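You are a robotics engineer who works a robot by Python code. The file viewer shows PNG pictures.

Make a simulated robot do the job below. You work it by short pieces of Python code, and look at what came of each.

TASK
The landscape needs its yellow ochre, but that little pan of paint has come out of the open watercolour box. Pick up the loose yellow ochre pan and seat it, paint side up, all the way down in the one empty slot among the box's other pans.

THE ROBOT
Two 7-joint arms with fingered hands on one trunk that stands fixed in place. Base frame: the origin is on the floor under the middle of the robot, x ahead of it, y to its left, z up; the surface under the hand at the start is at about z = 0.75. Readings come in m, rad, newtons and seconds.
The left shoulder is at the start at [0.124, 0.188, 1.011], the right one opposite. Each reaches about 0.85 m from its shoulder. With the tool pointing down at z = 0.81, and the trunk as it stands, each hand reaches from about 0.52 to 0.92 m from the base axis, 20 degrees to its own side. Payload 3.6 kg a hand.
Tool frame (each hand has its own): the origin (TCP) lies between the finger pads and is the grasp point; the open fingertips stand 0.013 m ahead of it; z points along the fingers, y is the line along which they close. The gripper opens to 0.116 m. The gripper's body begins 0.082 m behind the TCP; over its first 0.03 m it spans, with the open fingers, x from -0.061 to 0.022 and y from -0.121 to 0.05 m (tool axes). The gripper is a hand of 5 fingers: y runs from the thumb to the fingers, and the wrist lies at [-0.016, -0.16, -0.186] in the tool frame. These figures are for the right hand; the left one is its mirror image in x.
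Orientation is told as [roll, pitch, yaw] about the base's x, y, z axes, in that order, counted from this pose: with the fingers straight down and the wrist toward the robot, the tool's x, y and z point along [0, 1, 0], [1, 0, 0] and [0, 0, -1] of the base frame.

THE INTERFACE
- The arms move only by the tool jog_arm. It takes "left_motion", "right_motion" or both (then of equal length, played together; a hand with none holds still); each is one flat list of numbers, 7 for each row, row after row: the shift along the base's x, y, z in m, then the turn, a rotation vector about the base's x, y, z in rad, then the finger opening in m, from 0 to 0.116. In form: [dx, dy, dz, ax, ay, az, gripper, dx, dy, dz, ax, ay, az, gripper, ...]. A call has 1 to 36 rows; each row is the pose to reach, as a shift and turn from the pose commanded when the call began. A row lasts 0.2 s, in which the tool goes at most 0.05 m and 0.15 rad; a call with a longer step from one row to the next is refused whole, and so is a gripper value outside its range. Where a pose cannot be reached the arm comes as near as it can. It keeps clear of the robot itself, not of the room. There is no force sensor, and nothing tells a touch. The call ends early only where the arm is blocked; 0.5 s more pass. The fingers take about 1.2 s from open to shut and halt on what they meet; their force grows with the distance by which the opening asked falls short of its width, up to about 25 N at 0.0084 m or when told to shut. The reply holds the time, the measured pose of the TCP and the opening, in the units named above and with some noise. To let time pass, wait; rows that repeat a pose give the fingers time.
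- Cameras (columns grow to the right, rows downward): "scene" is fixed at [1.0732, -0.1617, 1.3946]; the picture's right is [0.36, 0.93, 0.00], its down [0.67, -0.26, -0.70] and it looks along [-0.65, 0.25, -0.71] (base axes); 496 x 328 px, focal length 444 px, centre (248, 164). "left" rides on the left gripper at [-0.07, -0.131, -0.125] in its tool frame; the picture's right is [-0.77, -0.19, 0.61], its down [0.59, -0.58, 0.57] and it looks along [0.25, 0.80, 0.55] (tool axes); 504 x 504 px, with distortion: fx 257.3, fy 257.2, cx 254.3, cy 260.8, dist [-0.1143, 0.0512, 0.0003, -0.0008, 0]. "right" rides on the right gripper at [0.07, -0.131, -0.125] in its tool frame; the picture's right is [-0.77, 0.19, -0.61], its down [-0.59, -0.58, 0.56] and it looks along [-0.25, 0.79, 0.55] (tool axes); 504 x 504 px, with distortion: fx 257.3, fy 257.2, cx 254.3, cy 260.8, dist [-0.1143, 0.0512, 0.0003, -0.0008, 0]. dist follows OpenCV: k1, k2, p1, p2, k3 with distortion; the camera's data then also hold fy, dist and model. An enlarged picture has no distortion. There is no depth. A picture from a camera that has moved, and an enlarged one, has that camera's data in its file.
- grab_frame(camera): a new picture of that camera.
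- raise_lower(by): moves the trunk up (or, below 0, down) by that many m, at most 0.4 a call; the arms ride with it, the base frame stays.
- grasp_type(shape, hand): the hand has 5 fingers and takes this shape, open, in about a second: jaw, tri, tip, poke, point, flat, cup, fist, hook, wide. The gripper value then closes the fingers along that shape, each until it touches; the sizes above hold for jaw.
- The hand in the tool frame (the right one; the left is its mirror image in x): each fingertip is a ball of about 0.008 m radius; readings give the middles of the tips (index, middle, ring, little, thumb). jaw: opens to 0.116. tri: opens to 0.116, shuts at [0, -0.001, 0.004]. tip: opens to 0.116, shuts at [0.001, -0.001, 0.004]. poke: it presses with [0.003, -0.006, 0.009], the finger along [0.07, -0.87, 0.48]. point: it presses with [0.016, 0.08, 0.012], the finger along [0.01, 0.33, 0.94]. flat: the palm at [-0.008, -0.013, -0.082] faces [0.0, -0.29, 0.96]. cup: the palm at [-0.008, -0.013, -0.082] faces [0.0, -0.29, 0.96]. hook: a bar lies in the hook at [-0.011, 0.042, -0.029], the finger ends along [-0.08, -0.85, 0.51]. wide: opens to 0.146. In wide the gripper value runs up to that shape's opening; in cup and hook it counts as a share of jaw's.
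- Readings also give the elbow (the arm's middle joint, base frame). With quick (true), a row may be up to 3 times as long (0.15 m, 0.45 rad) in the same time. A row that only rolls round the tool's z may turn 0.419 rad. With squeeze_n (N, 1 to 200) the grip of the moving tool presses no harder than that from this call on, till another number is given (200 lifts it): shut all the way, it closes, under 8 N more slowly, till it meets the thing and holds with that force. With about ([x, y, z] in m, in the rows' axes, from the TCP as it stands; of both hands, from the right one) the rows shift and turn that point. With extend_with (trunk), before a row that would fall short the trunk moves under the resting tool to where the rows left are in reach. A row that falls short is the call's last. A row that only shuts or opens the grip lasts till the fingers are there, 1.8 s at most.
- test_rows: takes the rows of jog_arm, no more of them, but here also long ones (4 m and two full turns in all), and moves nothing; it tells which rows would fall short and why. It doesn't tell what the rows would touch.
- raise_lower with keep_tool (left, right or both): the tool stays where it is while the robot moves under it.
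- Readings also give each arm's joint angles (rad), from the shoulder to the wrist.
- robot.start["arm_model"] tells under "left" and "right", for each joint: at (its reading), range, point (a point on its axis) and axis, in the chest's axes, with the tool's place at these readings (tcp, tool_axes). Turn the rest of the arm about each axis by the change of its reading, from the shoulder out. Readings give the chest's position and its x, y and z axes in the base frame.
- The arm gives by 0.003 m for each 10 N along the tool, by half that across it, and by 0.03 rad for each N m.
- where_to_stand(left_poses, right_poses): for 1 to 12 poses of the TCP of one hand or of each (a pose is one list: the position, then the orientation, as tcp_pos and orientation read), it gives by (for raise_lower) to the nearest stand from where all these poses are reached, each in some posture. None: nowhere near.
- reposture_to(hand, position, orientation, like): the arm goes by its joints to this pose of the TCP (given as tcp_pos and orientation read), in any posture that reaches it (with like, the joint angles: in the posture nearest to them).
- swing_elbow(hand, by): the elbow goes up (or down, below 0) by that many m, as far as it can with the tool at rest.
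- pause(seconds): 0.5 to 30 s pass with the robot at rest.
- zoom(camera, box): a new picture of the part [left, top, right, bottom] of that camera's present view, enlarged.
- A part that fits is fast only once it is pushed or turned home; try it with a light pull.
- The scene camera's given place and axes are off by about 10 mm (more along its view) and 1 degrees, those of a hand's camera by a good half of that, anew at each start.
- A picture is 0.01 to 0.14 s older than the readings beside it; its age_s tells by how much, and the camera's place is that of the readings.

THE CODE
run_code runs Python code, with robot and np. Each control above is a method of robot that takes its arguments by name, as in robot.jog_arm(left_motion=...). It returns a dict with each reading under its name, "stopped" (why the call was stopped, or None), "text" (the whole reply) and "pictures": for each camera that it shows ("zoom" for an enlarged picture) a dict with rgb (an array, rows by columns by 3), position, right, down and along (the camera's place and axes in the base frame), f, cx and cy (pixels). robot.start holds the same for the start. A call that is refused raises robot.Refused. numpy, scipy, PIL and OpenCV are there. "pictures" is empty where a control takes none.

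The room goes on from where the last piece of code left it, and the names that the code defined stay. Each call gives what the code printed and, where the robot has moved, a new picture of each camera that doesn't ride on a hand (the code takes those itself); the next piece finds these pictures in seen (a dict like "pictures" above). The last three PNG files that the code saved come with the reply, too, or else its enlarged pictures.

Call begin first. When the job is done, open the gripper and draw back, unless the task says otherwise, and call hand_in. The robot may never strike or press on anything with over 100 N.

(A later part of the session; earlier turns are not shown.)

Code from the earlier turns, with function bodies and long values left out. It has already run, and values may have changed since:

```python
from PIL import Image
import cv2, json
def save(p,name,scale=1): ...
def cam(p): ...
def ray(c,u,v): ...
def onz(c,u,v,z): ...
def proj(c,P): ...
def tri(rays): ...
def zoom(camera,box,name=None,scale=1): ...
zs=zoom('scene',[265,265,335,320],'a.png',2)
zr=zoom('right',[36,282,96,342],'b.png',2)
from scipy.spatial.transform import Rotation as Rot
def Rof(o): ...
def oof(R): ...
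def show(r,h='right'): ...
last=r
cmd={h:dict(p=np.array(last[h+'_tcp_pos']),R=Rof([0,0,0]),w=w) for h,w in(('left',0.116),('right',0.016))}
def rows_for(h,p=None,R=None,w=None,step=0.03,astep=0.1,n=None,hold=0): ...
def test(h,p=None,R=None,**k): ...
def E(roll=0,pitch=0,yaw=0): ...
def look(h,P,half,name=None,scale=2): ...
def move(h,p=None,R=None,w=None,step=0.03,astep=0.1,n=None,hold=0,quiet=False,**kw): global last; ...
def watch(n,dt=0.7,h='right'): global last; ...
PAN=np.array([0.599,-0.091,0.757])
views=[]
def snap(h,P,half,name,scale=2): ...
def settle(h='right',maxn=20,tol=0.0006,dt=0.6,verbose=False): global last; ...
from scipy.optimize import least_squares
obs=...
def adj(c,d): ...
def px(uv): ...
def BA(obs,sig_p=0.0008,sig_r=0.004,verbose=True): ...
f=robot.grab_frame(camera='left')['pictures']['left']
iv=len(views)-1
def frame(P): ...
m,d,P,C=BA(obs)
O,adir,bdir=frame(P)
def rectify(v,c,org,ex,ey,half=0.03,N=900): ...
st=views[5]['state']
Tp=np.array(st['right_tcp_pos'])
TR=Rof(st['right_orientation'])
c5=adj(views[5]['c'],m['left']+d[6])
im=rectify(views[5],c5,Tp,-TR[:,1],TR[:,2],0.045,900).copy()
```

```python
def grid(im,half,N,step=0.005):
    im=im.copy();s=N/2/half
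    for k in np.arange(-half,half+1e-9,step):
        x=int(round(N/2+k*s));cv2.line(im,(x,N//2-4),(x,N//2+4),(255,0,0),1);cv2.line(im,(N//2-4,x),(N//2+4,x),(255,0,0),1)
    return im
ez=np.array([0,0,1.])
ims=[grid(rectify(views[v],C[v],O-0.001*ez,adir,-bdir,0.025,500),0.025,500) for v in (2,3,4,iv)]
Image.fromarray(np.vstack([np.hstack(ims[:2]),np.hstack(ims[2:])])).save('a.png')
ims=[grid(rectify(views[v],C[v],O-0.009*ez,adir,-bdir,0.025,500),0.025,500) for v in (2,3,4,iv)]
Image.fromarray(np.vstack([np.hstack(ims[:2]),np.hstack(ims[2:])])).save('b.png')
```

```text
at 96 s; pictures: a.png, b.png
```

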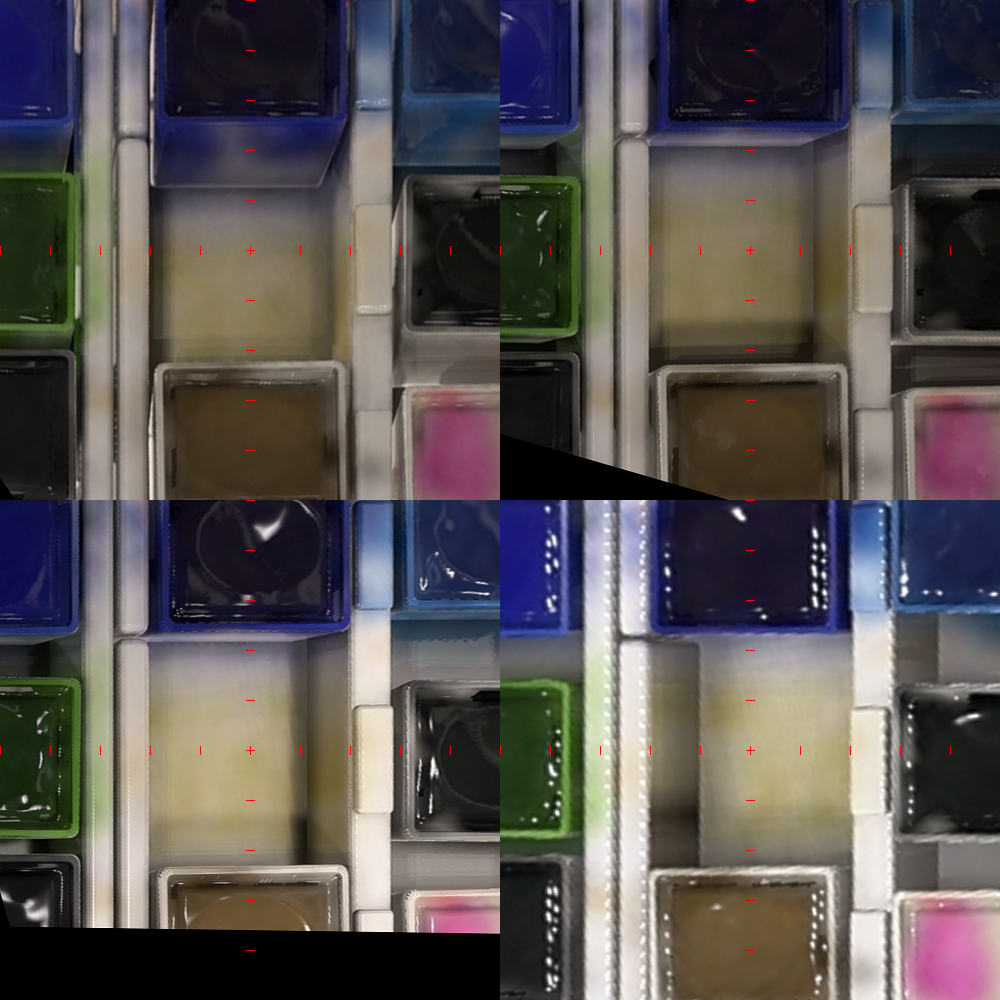

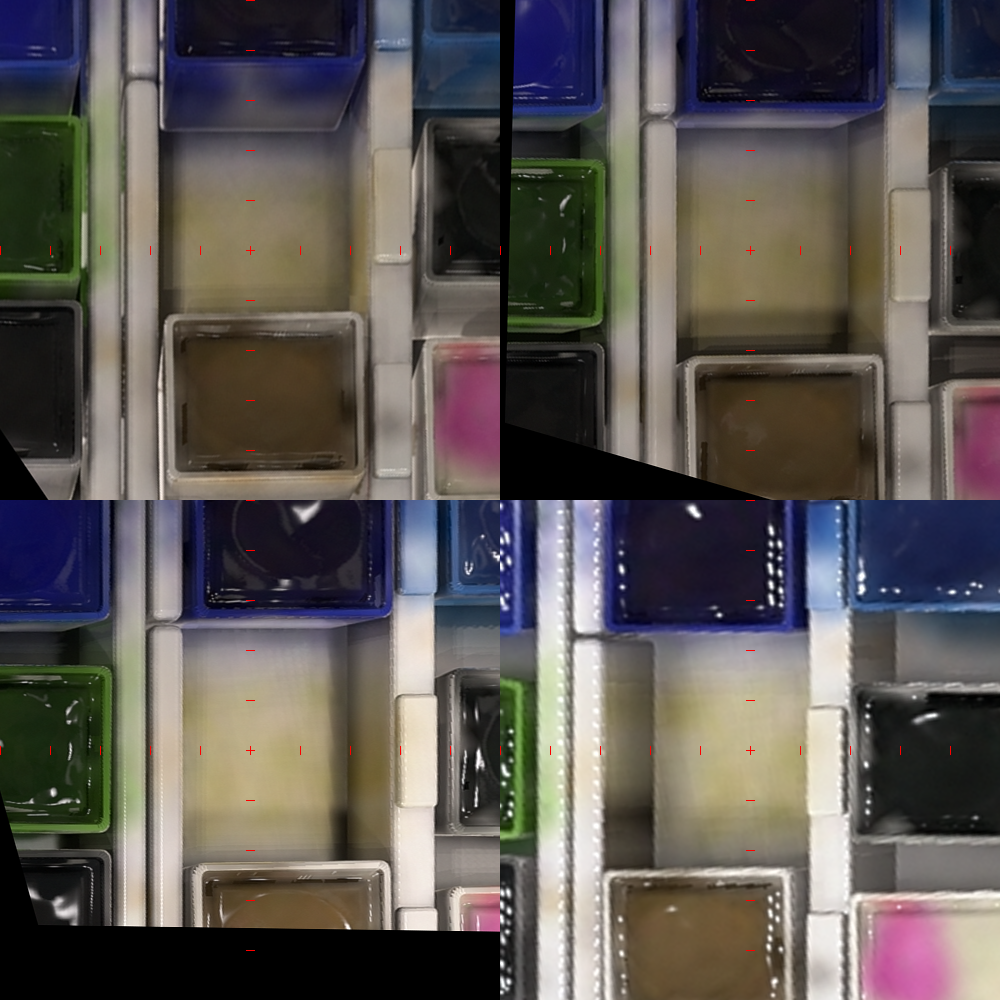

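```python
move('left',[0.66,0.27,0.92],E(0,0,-30),n=6)
test('left',[0.81,0.28,0.93],E(0,0,-45))
move('left',[0.81,0.28,0.93],E(0,0,-45),n=10)
move('right',[0.72,-0.08,0.89],E(0,0,20),n=12)
settle('right')
snap('right',PAN,42,'a.png');
test('right',[0.61,-0.10,0.87],E(0,0,-52))
move('right',[0.61,-0.10,0.87],E(0,0,-52),n=20)
settle('right',verbose=True)
snap('right',PAN,42,'b.png');snap('scene',PAN,41,'c.png');
```

```text
left t 98.4 pos [0.661  0.2738 0.9178] err mm [ 1.   3.8 -2.2] ori [  0.1   0.3 -30.7] w 0.1158 q [0.632, 1.265, 0.447, 2.098, 1.491, -1.459, 0.105] chest [0.218, 0.0009, 1.0076]
left hand would fall short: row 6 (row 6: the arm is stretched; short by 0.02 m and 0.035 rad; no clear posture reaches the last pose from here; it does with the tool turned by [0.367, -0.367, 0.0] rad about the base axes; with extend_with the robot looks for a place from which the rows are in reach)
left fingertips at the last pose, as now bent (base frame): [[0.849, 0.228, 0.925], [0.863, 0.241, 0.925], [0.876, 0.254, 0.93], [0.887, 0.265, 0.95], [0.762, 0.328, 0.926]]
left t 101.0 pos [0.7882 0.2834 0.9285] err mm [-21.8   3.4  -1.5] ori [ -0.3   0.9 -44.1] w 0.1158 q [1.216, 1.227, -0.099, 1.422, 1.604, -1.442, -0.422] chest [0.2183, -0.0, 1.007]
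right t 104.6 pos [ 0.7194 -0.0799  0.8913] err mm [-0.6  0.1  1.3] ori [-0.1  0.2 20.4] w 0.0159 q [1.267, 0.916, -0.337, 2.196, 0.874, -1.653, 0.731] chest [0.2186, -0.0, 1.0088]
settle right n 4 pos [0.7195, -0.08, 0.8912] ori [-0.06  0.23 20.4 ] ptp [0.0001 0.0001 0.0001] cmd [ 0.72 -0.08  0.89] chest [0.2187, -0.0001, 1.0088]
view 8 right pos [ 0.5716 -0.0594  1.0157] f 1443.8
every row is in reach
right fingertips at the last pose, as now bent (base frame): [[0.62, -0.115, 0.865], [0.589, -0.091, 0.911], [0.573, -0.097, 0.921], [0.563, -0.101, 0.93], [0.599, -0.088, 0.866]]
right t 112.4 pos [ 0.6113 -0.1008  0.868 ] err mm [ 1.3 -0.8 -2. ] ori [ -0.6   0.7 -52.1] w 0.0159 q [2.246, 0.845, -1.548, 2.25, 1.475, -2.047, 2.702] chest [0.217, 0.0004, 1.0129]
113.0 [0.6095, -0.1004, 0.8703] [0.2167, 0.0004, 1.0129]
113.6 [0.6096, -0.1005, 0.8702] [0.2168, 0.0004, 1.0129]
114.2 [0.6096, -0.1005, 0.8702] [0.2168, 0.0004, 1.0129]
114.8 [0.6096, -0.1005, 0.8702] [0.2168, 0.0004, 1.0129]
settle right n 4 pos [0.6096, -0.1005, 0.8702] ori [ -0.52   0.57 -51.8 ] ptp [0.0001 0.0001 0.0001] cmd [ 0.61 -0.1   0.87] chest [0.2168, 0.0004, 1.0129]
view 9 right pos [0.5851 0.0461 0.997 ] f 1421.5
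view 10 scene pos [ 1.0732 -0.1617  1.3946] f 2688.7
at 115 s; pictures: scene, a.png, b.png, c.png
```

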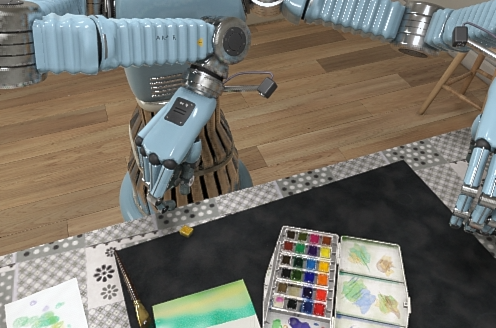

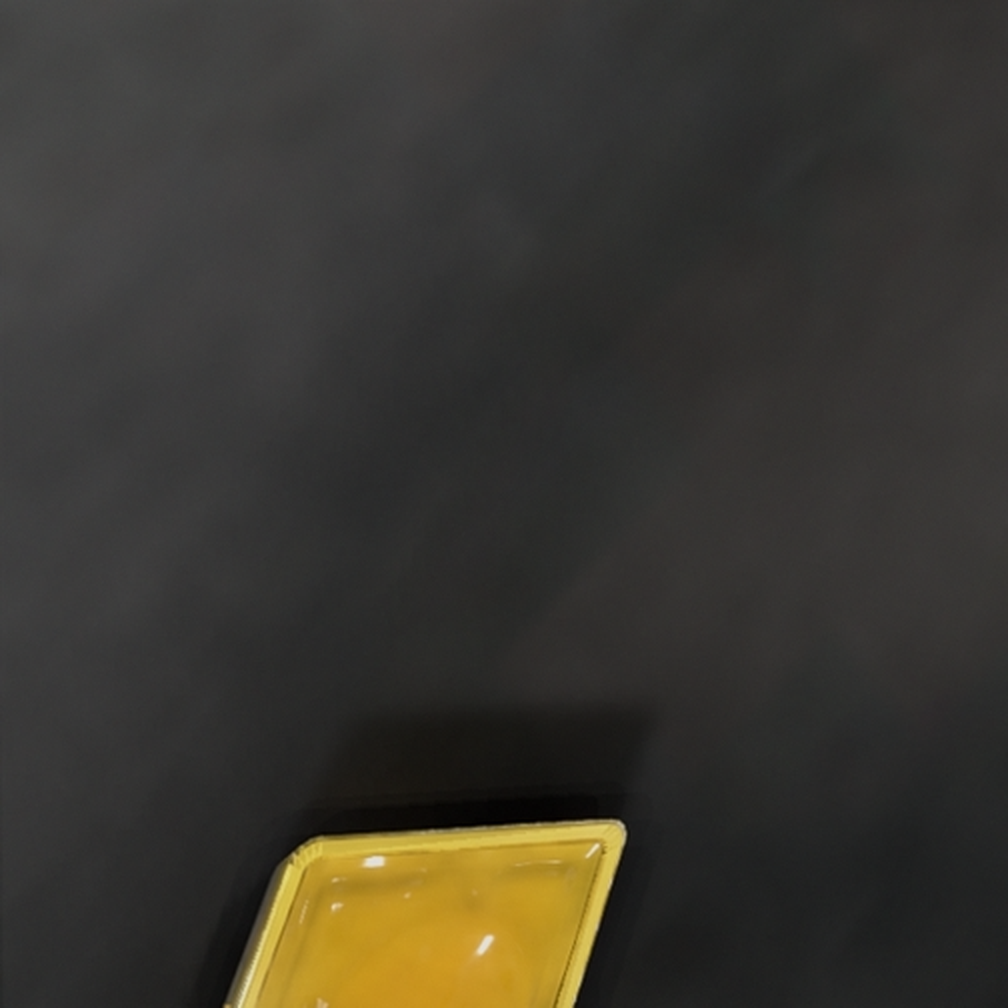

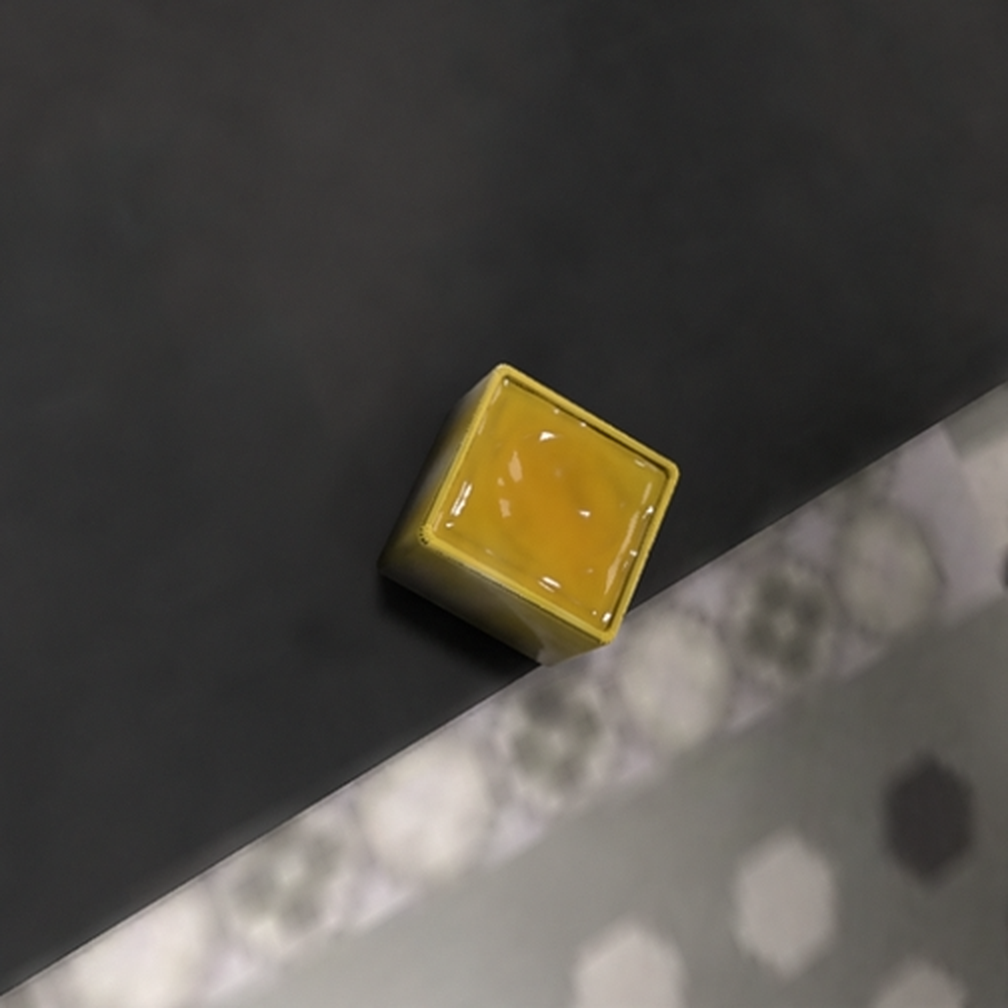

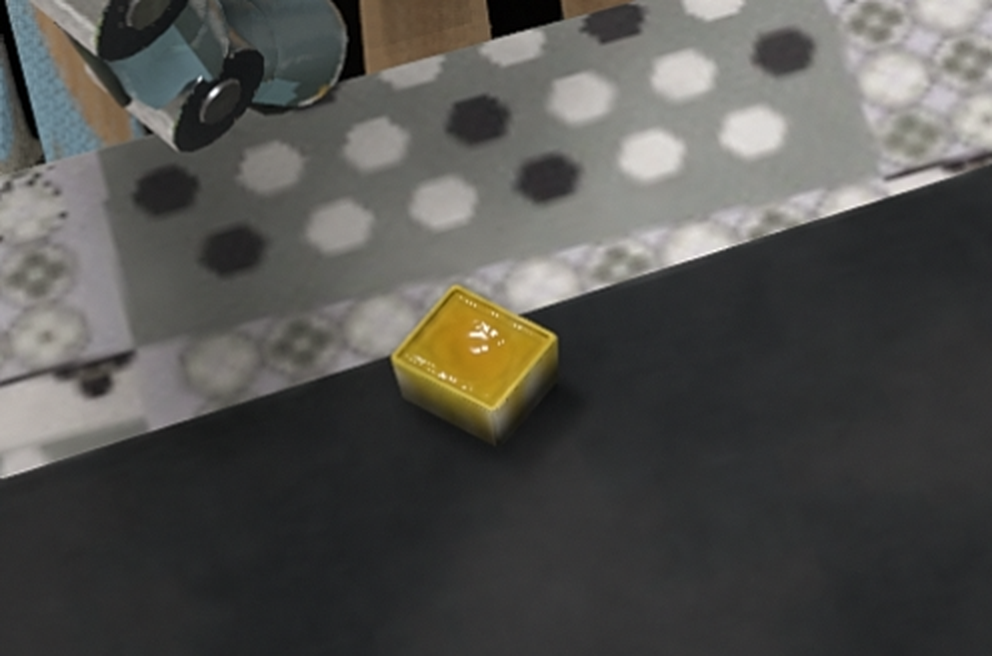

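```python
views.append(dict(h='right',c=cam(zr),rgb=np.array(zr['rgb'])));i0=len(views)-1
obs[10]=dict(y_mm=(455,283),y_pm=(560,337),y_pp=(497,409),y_mp=(389,355),yb_pp=(494,445),yb_mp=(401,398))
obs[9]=dict(y_pp=(501,361),y_mp=(682,468),y_mm=(610,647),y_pm=(416,541),yb_pm=(378,570),yb_mm=(543,668))
obs[i0]=dict(y_pm=(398,401),y_pp=(629,399),y_mp=(625,598),y_mm=(389,606),yb_mm=(377,652),yb_mp=(592,641))
obs[8]=dict(y_pm=(301,838),y_pp=(631,818))
m,d,P,C=BA(obs)
O,adir,bdir=frame(P);print('O',O,np.degrees(np.arctan2(bdir[1],bdir[0])))
for n in P:
    if n[0]=='y':print(n,P[n])
Y=np.mean([P['y_'+k] for k in('mm','mp','pm','pp')],0);xd=P['y_pm']+P['y_pp']-P['y_mm']-P['y_mp'];yd=P['y_mp']+P['y_pp']-P['y_mm']-P['y_pm']
print(Y,np.linalg.norm(xd)/2,np.linalg.norm(yd)/2,np.degrees(np.arctan2(xd[1],xd[0])),np.degrees(np.arctan2(yd[1],yd[0])))
test('right',[Y[0],Y[1],0.765],E(0,0,-52))
print(last['text'])
```

```text
right mount [-0.0022  0.0022  0.0057  0.0027 -0.0001 -0.0109]
left mount [-0.0025 -0.0022 -0.0072  0.0022  0.0039  0.003 ]
scene mount [ 0.0088 -0.0038  0.0064  0.0031 -0.0128 -0.0086]
0 d [-0.0001 -0.0002 -0.0006  0.0017  0.0018 -0.0011] rms 1.54
1 d [-0.     -0.0001 -0.0001  0.0015  0.0008 -0.0012] rms 0.84
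2 d [-0.     -0.     -0.0003  0.0005 -0.0003  0.0008] rms 1.96
3 d [ 0.0004  0.0001  0.0003 -0.0025  0.0003 -0.0012] rms 1.51
4 d [-0.0003  0.0004  0.0007  0.0006 -0.0019 -0.0005] rms 1.01
6 d [-0.      0.     -0.0001 -0.0008  0.0005  0.0022] rms 1.21
7 d [ 0.  0.  0. -0.  0. -0.] rms 2.22
8 d [ 0.0001 -0.0004  0.0003  0.0026  0.0015  0.001 ] rms 0.42
9 d [-0.      0.0002 -0.0002 -0.0023  0.0003  0.0001] rms 0.37
10 d [-0. -0. -0.  0. -0.  0.] rms 0.79
11 d [-0.0002  0.0001  0.0001  0.0002 -0.0016 -0.002 ] rms 0.73
O [0.7694 0.0363 0.7637] 57.72111035162066
y_mm [ 0.5837 -0.0922  0.7596]
y_mp [ 0.5935 -0.1047  0.7598]
y_pm [ 0.5983 -0.0803  0.7594]
y_pp [ 0.6082 -0.0927  0.7599]
yb_mm [ 0.5848 -0.0922  0.7488]
yb_mp [ 0.5937 -0.1039  0.7496]
yb_pm [ 0.6013 -0.1146  0.6858]
yb_pp [ 0.5146 -0.0821  0.6221]
[ 0.5959 -0.0925  0.7597] 0.018857234227956085 0.015864977958378147 39.122582875001605 -51.63651442737263
every row is in reach
right fingertips at the last pose, as now bent (base frame): [[0.606, -0.107, 0.76], [0.575, -0.083, 0.806], [0.559, -0.089, 0.816], [0.548, -0.094, 0.825], [0.585, -0.08, 0.761]]
time_s: 114.8
left_tcp_pos: [0.7888, 0.2824, 0.9282]
left_orientation: [-0.008, 0.012, -0.774]
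left_gripper_width: 0.1158
left_shape: jaw
left_fingertips: [[-0.0091, 0.0659, 0.0045], [0.0094, 0.066, 0.0054], [0.0276, 0.066, -0.0004], [0.0439, 0.0649, -0.0201], [0.0003, -0.0676, 0.004]]
left_joint angles: [1.199, 1.215, -0.105, 1.415, 1.606, -1.426, -0.438]
left_elbow: [0.3103, 0.4357, 0.9943]
right_tcp_pos: [0.6096, -0.1005, 0.8702]
right_orientation: [-0.009, 0.01, -0.904]
right_gripper_width: 0.0159
right_shape: tip
right_fingertips: [[-0.0005, 0.017, 0.0052], [-0.0098, -0.0206, -0.0407], [-0.0261, -0.026, -0.0512], [-0.0368, -0.0284, -0.0607], [-0.0007, -0.017, 0.0037]]
right_joint angles: [2.248, 0.843, -1.546, 2.251, 1.478, -2.047, 2.704]
right_elbow: [0.3908, -0.2607, 1.18]
trunk travel left (down, up): [-0.205, 0.557]
chest position: [0.2168, 0.0004, 1.0129]
chest axes: [[0.919, -0.0002, -0.3943], [0.0, 1.0, -0.0004], [0.3943, 0.0004, 0.919]]
at 115 s; pictures: scene
```

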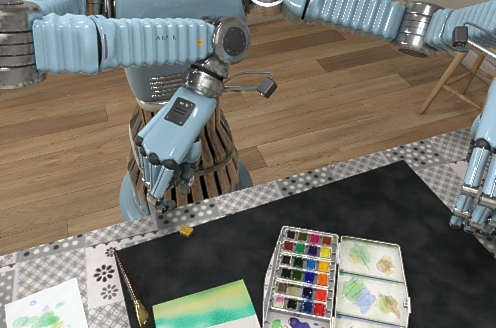

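```python
cmd['left'].update(p=np.array(last['left_tcp_pos']),R=Rof(last['left_orientation']))
test('left',[0.76,0.09,0.85],E(0,0,-70))
move('left',[0.76,0.09,0.85],E(0,0,-70),n=16)
move('right',[Y[0],Y[1],0.80],E(0,0,-51.3),w=0.028,n=10)
settle('left');settle('right',verbose=True)
print(last['right_fingertips'],last['right_joint angles'])
Q=Y+np.array([0,0,0.015])
snap('right',Q,50,'a.png');snap('left',Q,42,'b.png');snap('scene',Q,41,'c.png');
```

```text
every row is in reach
left fingertips at the last pose, as now bent (base frame): [[0.776, 0.022, 0.846], [0.793, 0.029, 0.846], [0.81, 0.035, 0.851], [0.825, 0.041, 0.872], [0.736, 0.149, 0.846]]
left t 119.0 pos [0.7604 0.0881 0.8491] err mm [ 0.4 -1.9 -0.9] ori [ -0.1  -0.7 -69.4] w 0.1158 q [1.218, 0.855, -0.243, 1.58, 1.522, -1.408, -0.539] chest [0.2162, -0.0001, 1.0138]
right t 121.9 pos [ 0.5955 -0.0932  0.7998] err mm [-0.4 -0.7 -0.2] ori [ -0.2   0.3 -51.2] w 0.0289 q [2.124, 0.735, -1.649, 2.281, 1.351, -2.018, 2.859] chest [0.2176, 0.0004, 1.0129]
settle left n 4 pos [0.7603, 0.088, 0.8492] ori [ -0.11  -0.86 -69.44] ptp [0.0001 0.0001 0.0001] cmd [0.76 0.09 0.85] chest [0.2177, 0.0004, 1.0129]
124.9 [0.5954, -0.0936, 0.7995] [0.2177, 0.0004, 1.0129]
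125.5 [0.5954, -0.0936, 0.7995] [0.2177, 0.0004, 1.0129]
126.1 [0.5954, -0.0936, 0.7995] [0.2177, 0.0004, 1.0129]
126.7 [0.5954, -0.0936, 0.7995] [0.2177, 0.0004, 1.0129]
settle right n 4 pos [0.5954, -0.0936, 0.7995] ori [ -0.23   0.34 -51.17] ptp [0. 0. 0.] cmd [ 0.5959 -0.0925  0.8   ] chest [0.2177, 0.0004, 1.0129]
[[0.0009, 0.0216, 0.0053], [-0.0105, -0.019, -0.0413], [-0.0261, -0.026, -0.0512], [-0.0368, -0.0284, -0.0607], [0.001, -0.0238, 0.004]] [2.122, 0.735, -1.649, 2.283, 1.351, -2.018, 2.861]
view 12 right pos [0.5696 0.0513 0.9259] f 1255.1
view 13 left pos [0.6471 0.1872 0.9733] f 1368.5
view 14 scene pos [ 1.0732 -0.1617  1.3946] f 2688.7
at 127 s; pictures: scene, a.png, b.png, c.png
```

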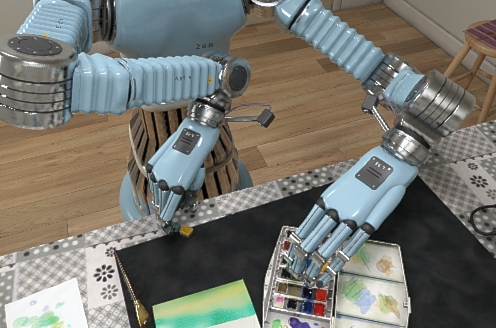

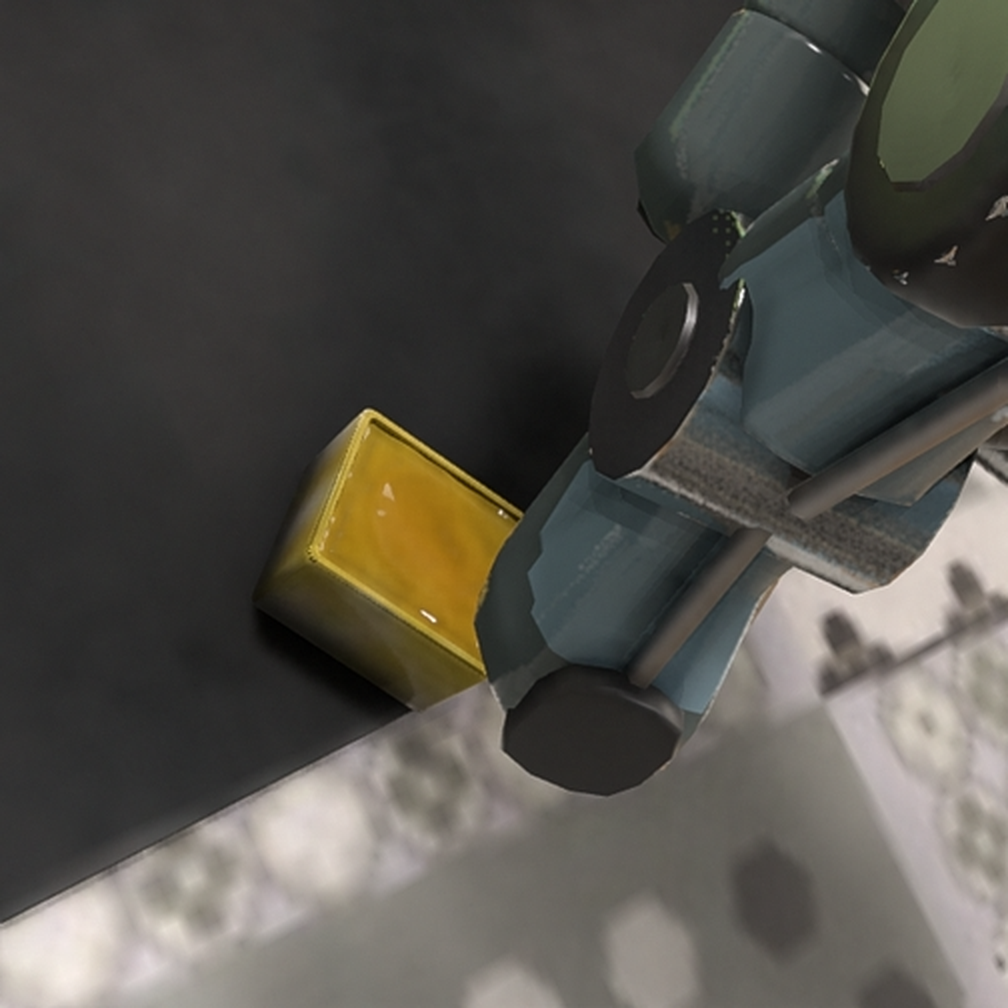

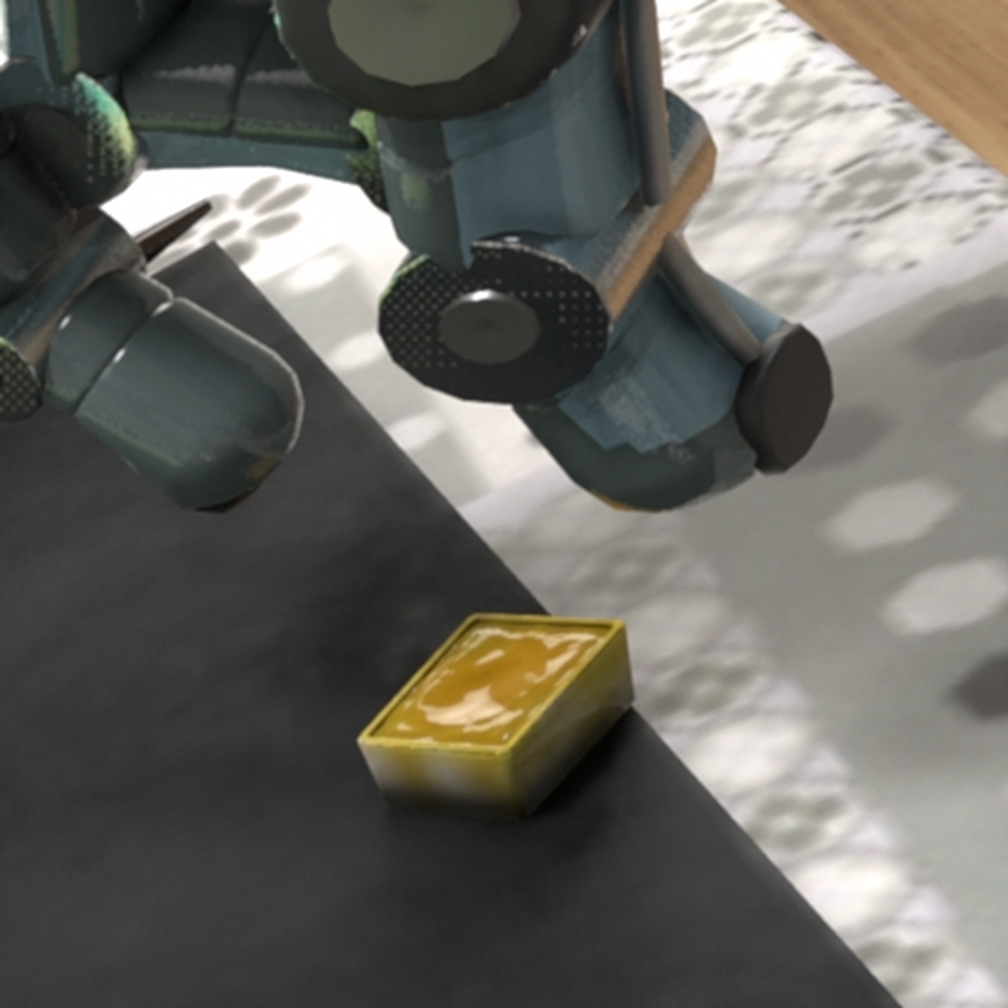

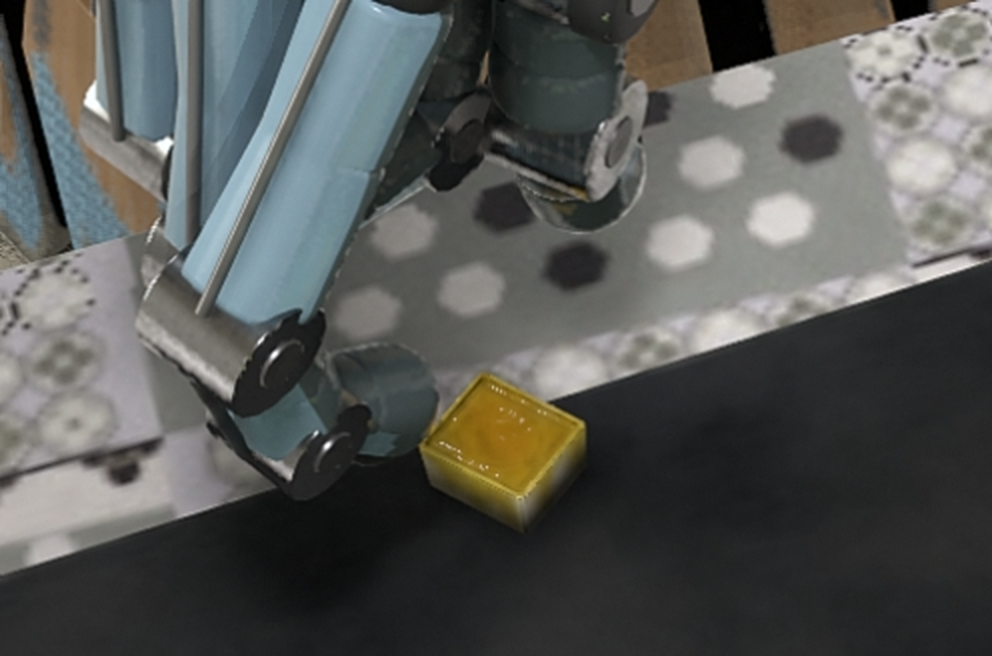

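```python
obs[12]=dict(y_pp=(367,405),y_pm=(304,559),yb_pm=(251,602),yb_mm=(415,713))
obs[13]=dict(y_pp=(356,741),y_pm=(512,753),y_mm=(627,620),y_mp=(472,613),yb_pm=(528,817),yb_mm=(635,704),yb_pp=(385,805))
obs[14]=dict(y_mm=(483,372),y_pm=(588,425),y_pp=(525,498),y_mp=(417,444),yb_pp=(522,533))
m,d,P,C=BA(obs)
O,adir,bdir=frame(P);print('O',O,np.degrees(np.arctan2(bdir[1],bdir[0])))
for n in P:
    if n[0]=='y':print(n,P[n])
Y=np.mean([P['y_'+k] for k in('mm','mp','pm','pp')],0);print(Y)
def big(v,s=2): return cv2.resize(np.ascontiguousarray(v['rgb'].astype(np.uint8)),None,fx=s,fy=s,interpolation=cv2.INTER_CUBIC)
def up(uv,s=2): return (np.array(uv)+0.5)*s-0.5
def ball(im,c,B,r,col=(255,0,0)):
    dd=B-c['position'];D=np.linalg.norm(dd);dd/=D;e1=np.cross(dd,ez);e1/=np.linalg.norm(e1);e2=np.cross(dd,e1)
    pts=np.array([up(proj(c,B+r*(np.cos(t)*e1+np.sin(t)*e2))) for t in np.linspace(0,2*np.pi,60)])
    cv2.polylines(im,[np.round(pts*8).astype(np.int32)],True,col,1,cv2.LINE_AA,3)
def tips(st):
    Tp=np.array(st['right_tcp_pos']);TR=Rof(st['right_orientation'])
    return [Tp+TR@np.array(st['right_fingertips'][k]) for k in (0,4)]
for v,nm in ((12,'a.png'),(13,'b.png'),(14,'c.png')):
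    im=big(views[v])
    for B in tips(views[12]['state']): ball(im,C[v],B,0.008)
    Image.fromarray(im).save(nm)
print(tips(views[12]['state']))
```

```text
right mount [-0.0021  0.0024  0.0058  0.003   0.0004 -0.0112]
left mount [-0.0031 -0.0017 -0.0066  0.005   0.0051  0.0029]
scene mount [ 0.0087 -0.0027  0.0047  0.0049 -0.0128 -0.0083]
0 d [-0.0001 -0.0002 -0.0007  0.0015  0.002  -0.0008] rms 1.55
1 d [-0.     -0.0001 -0.0002  0.0003  0.0008 -0.0014] rms 0.83
2 d [-0.     -0.     -0.0004  0.0002 -0.0001  0.0011] rms 1.96
3 d [ 0.0005 -0.0001  0.0003 -0.0025  0.0006 -0.0007] rms 1.51
4 d [-0.0002  0.0003  0.0006  0.0005 -0.0015 -0.0002] rms 1.0
6 d [ 0.      0.0001 -0.0001 -0.0018  0.0005  0.002 ] rms 1.21
7 d [ 0.  0.  0. -0.  0. -0.] rms 2.27
8 d [ 0.0002 -0.0004  0.0002  0.0033  0.0012 -0.0001] rms 0.53
9 d [ 0.      0.0001  0.     -0.0002  0.0002 -0.0011] rms 0.53
10 d [ 0.      0.     -0.     -0.0001  0.     -0.    ] rms 0.92
11 d [-0.0003  0.0001  0.0002  0.0016 -0.0013 -0.0023] rms 0.94
12 d [-0.0002  0.0004 -0.0001 -0.0035 -0.0009  0.0011] rms 0.69
13 d [-0.0001 -0.0001  0.0001  0.0033  0.0002  0.0004] rms 1.1
14 d [-0.     -0.      0.      0.0001 -0.      0.    ] rms 0.98
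O [0.7697 0.0362 0.7638] 57.68908375262121
y_mm [ 0.5841 -0.0925  0.7603]
y_mp [ 0.5939 -0.105   0.7605]
y_pm [ 0.5986 -0.0807  0.7602]
y_pp [ 0.6085 -0.093   0.7607]
yb_mm [ 0.5851 -0.0926  0.7499]
yb_mp [ 0.5941 -0.1042  0.7504]
yb_pm [ 0.5984 -0.0816  0.751 ]
yb_pp [ 0.6076 -0.0937  0.7509]
[ 0.5963 -0.0928  0.7604]
[array([ 0.6096, -0.1098,  0.7941]), array([ 0.5812, -0.0744,  0.7956])]
at 127 s; pictures: a.png, b.png, c.png
```

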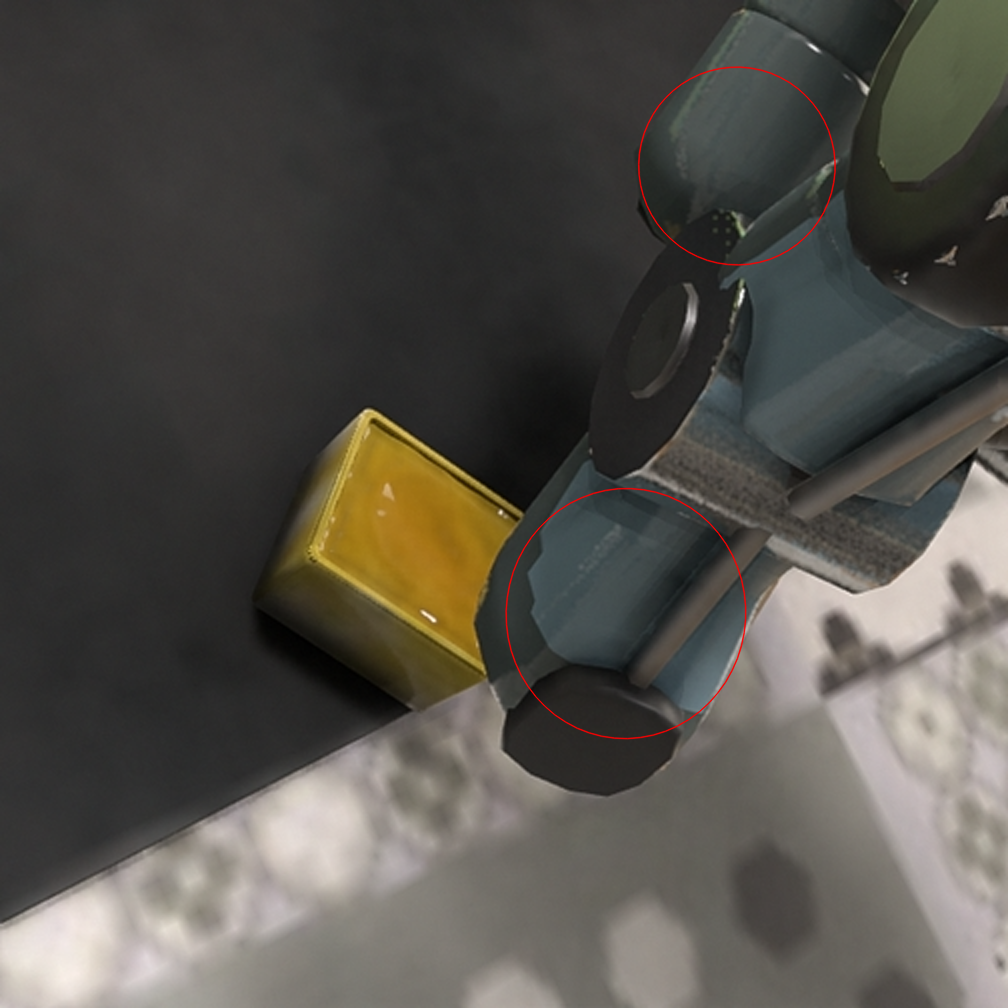

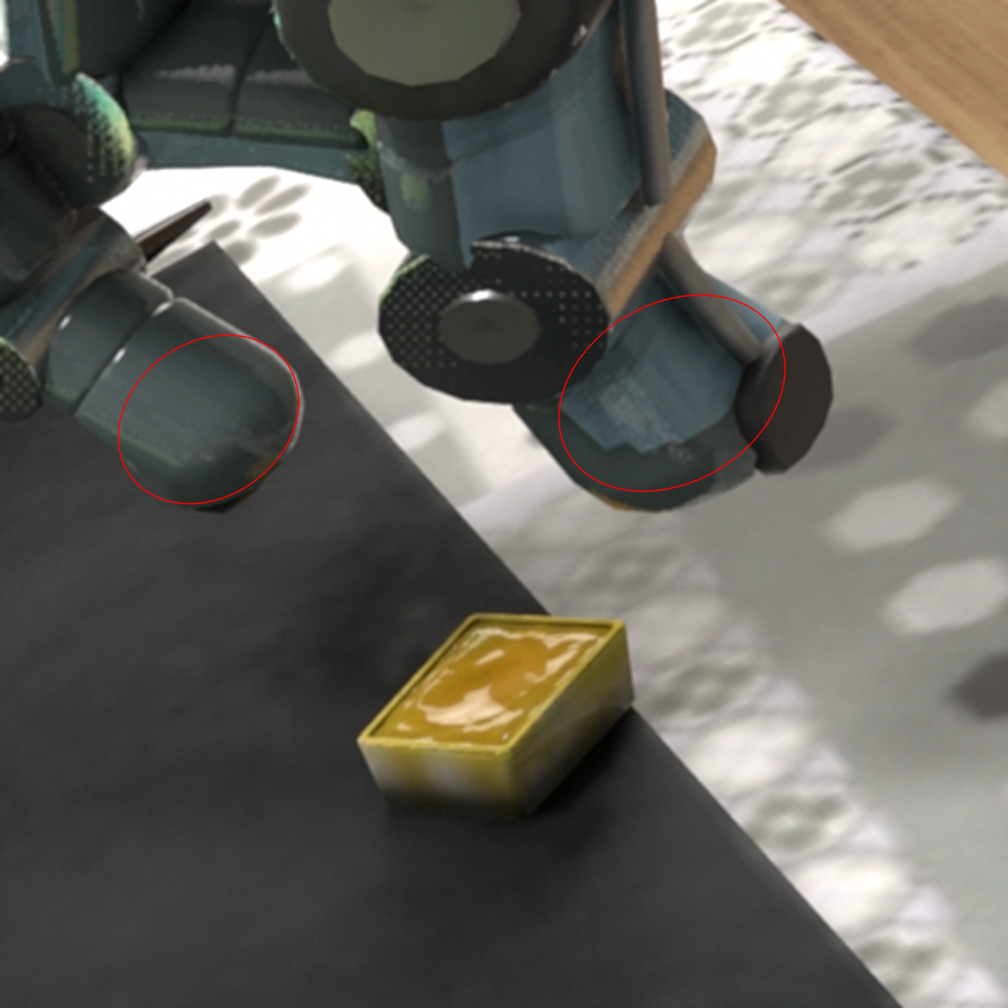

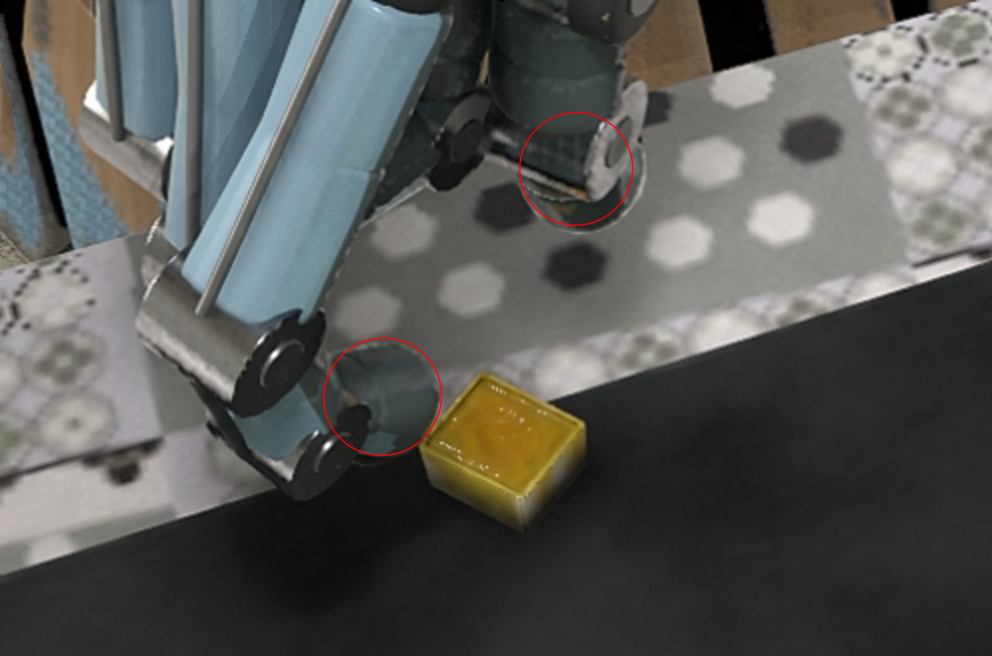

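```python
def servo(h,target,ori=None,tol=0.0004,it=3,n=3):
    "nudge the command until the measured TCP is at target"
    global last
    for i in range(it):
        e=np.array(target)-np.array(last[h+'_tcp_pos'])
        R=None;ea=0
        if ori is not None:
            rv=Rot.from_matrix(ori@Rof(last[h+'_orientation']).T).as_rotvec();ea=np.linalg.norm(rv)
            if ea>0.008:R=Rot.from_rotvec(rv).as_matrix()@cmd[h]['R']
        if np.abs(e).max()<=tol and R is None: break
        move(h,cmd[h]['p']+e,R,n=max(n,int(np.linalg.norm(e)/0.004)+1),quiet=True)
        last=robot.pause(seconds=0.6)
    print(h,'t',last['time_s'],'pos',last[h+'_tcp_pos'],'ori',np.round(np.degrees(last[h+'_orientation']),2),'cmd',cmd[h]['p'],'w',last[h+'_gripper_width'],'chest',last['chest position'])
servo('right',[0.5960,-0.0936,0.776])
servo('right',[0.5960,-0.0936,0.7678])
print(last['right_fingertips'],last['right_joint angles'],tips(last))
def three(Q,hr=42):
    return snap('right',Q,hr,'a.png'),snap('left',Q,42,'b.png'),snap('scene',Q,41,'c.png')
three(Y);
```

```text
right t 132.0 pos [0.5956, -0.0918, 0.7744] ori [ -0.11   0.29 -51.17] cmd [ 0.5956 -0.0914  0.7746] w 0.0289 chest [0.2177, 0.0004, 1.0129]
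right t 136.5 pos [0.5983, -0.0937, 0.7666] ori [  0.11   0.34 -51.28] cmd [ 0.5977 -0.0923  0.7664] w 0.0289 chest [0.2178, 0.0004, 1.0129]
[[0.0009, 0.0216, 0.0053], [-0.0105, -0.019, -0.0413], [-0.0261, -0.026, -0.0512], [-0.0368, -0.0284, -0.0607], [0.001, -0.0238, 0.004]] [2.051, 0.696, -1.696, 2.257, 1.264, -2.007, 2.889] [array([ 0.6125, -0.11  ,  0.7612]), array([ 0.5842, -0.0745,  0.7627])]
view 15 right pos [0.571  0.0523 0.8936] f 1510.6
view 16 left pos [0.6471 0.1873 0.9732] f 1367.3
view 17 scene pos [ 1.0732 -0.1617  1.3946] f 2688.7
at 137 s; pictures: scene, a.png, b.png, c.png
```

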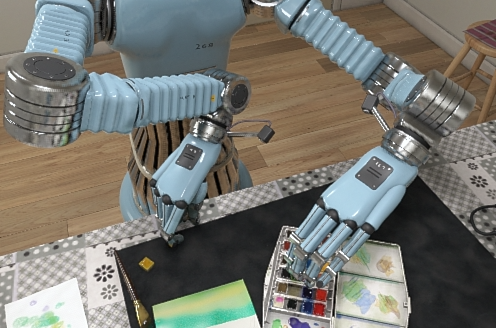

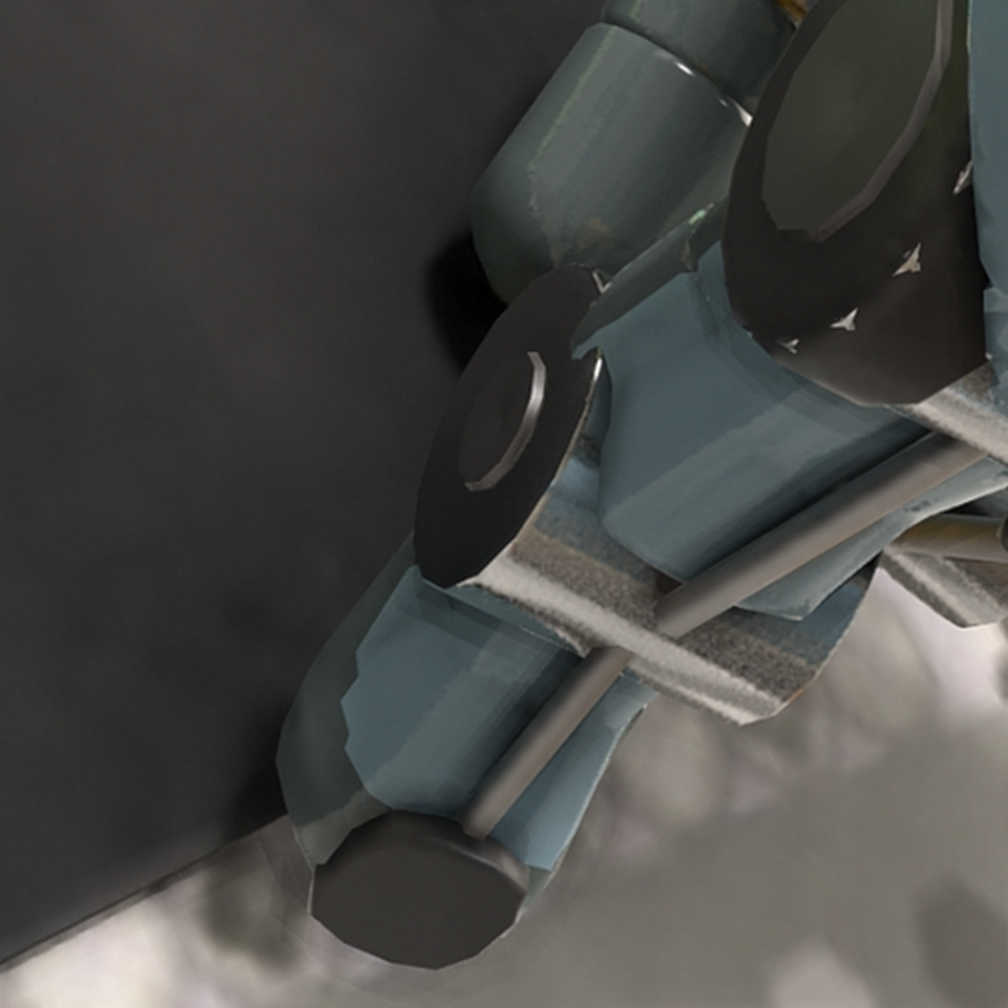

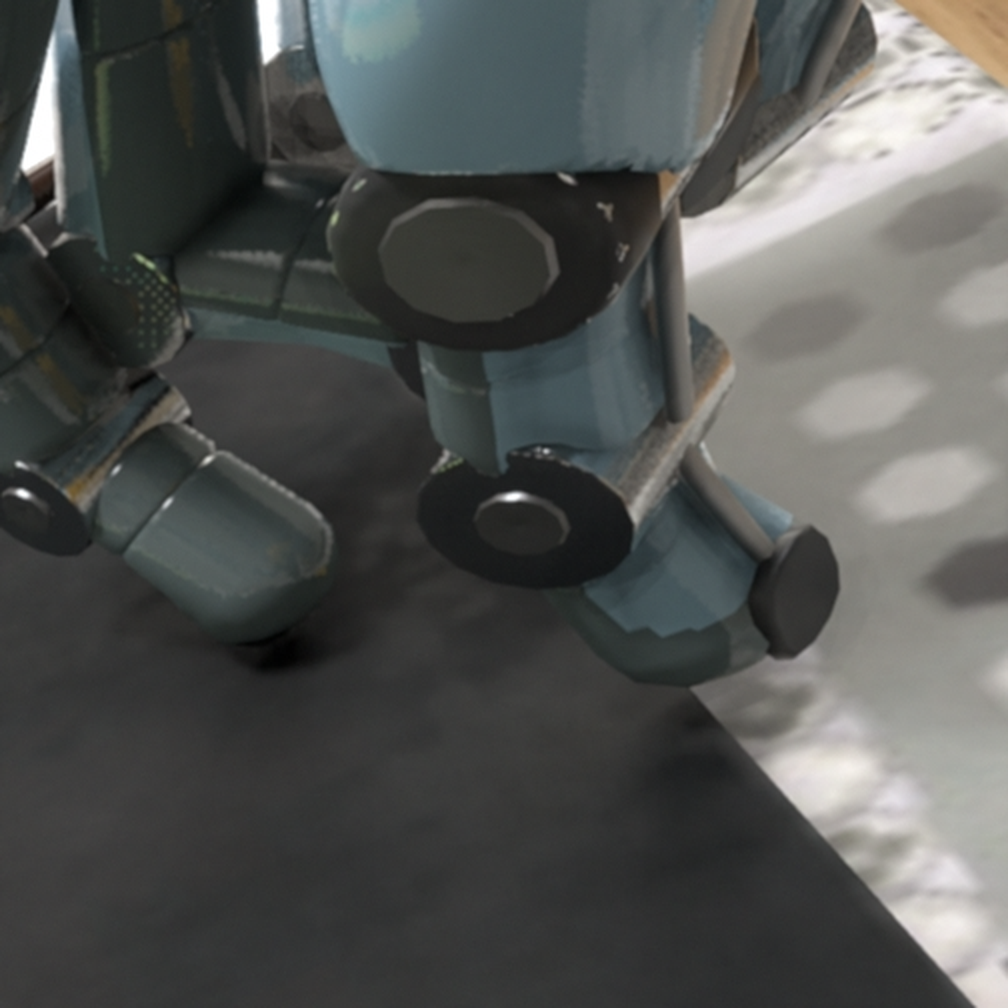

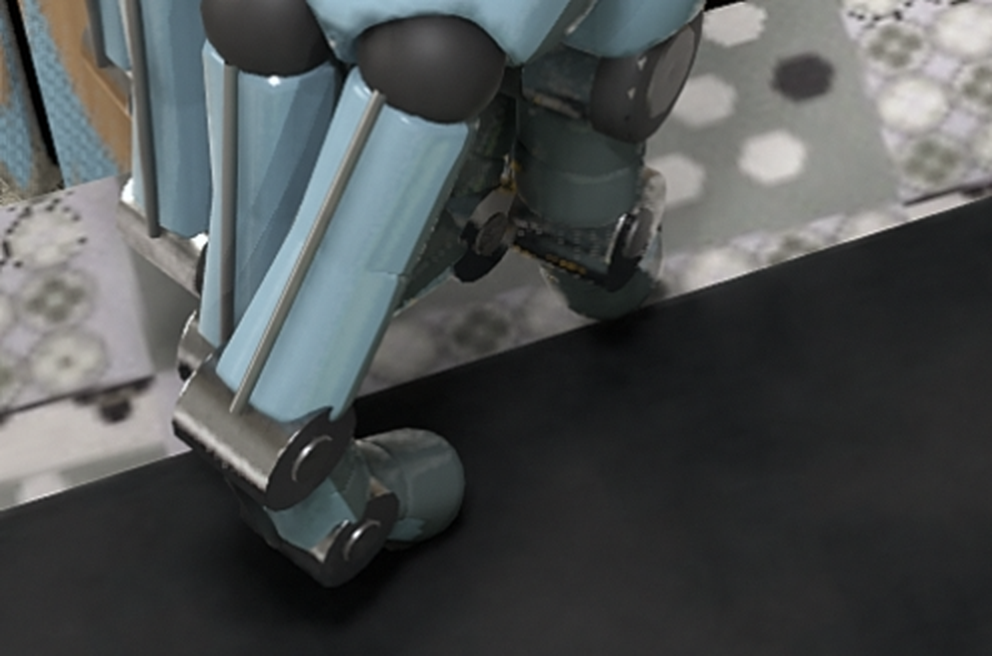

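```python
move('right',cmd['right']['p']+np.array([0,0,0.06]),n=10)
Y2=onz(adj(cam(seen['scene']),m['scene']),146,263,0.758);print(Y2)
snap('scene',Y2,41,'a.png');snap('left',Y2,42,'b.png');snap('right',Y2,42,'c.png');
print(last['text'])
```

```text
right t 139.7 pos [ 0.5972 -0.0932  0.8264] err mm [-0.5 -0.9 -0. ] ori [ -0.3   0.1 -51.3] w 0.0289 q [2.272, 0.761, -1.681, 2.286, 1.456, -1.96, 2.836] chest [0.2187, 0.0003, 1.0085]
[ 0.6365 -0.1721  0.758 ]
view 18 scene pos [ 1.0732 -0.1617  1.3946] f 2688.7
view 19 left pos [0.6472 0.1863 0.9753] f 1386.6
view 20 right pos [0.5722 0.0527 0.9533] f 1524.7
time_s: 139.7
left_tcp_pos: [0.7582, 0.0864, 0.8515]
left_orientation: [0.001, -0.014, -1.218]
left_gripper_width: 0.1158
left_shape: jaw
left_fingertips: [[-0.0091, 0.0659, 0.0045], [0.0094, 0.066, 0.0054], [0.0276, 0.066, -0.0004], [0.0439, 0.0649, -0.0201], [0.0003, -0.0676, 0.004]]
left_joint angles: [1.237, 0.855, -0.227, 1.59, 1.52, -1.433, -0.524]
left_elbow: [0.3721, 0.3596, 0.9281]
right_tcp_pos: [0.5972, -0.0932, 0.8264]
right_orientation: [-0.005, 0.002, -0.896]
right_gripper_width: 0.0289
right_shape: tip
right_fingertips: [[0.0009, 0.0216, 0.0053], [-0.0105, -0.019, -0.0413], [-0.0261, -0.026, -0.0512], [-0.0368, -0.0284, -0.0607], [0.001, -0.0238, 0.004]]
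right_joint angles: [2.272, 0.761, -1.681, 2.286, 1.456, -1.96, 2.836]
right_elbow: [0.3982, -0.2359, 1.1702]
right joints allow a turn about the tool's z of: [1.222, -0.873]
trunk travel left (down, up): [-0.205, 0.557]
chest position: [0.2187, 0.0003, 1.0085]
chest axes: [[0.9158, -0.0001, -0.4015], [0.0, 1.0, -0.0002], [0.4015, 0.0002, 0.9158]]
at 140 s; pictures: scene, a.png, b.png, c.png
```

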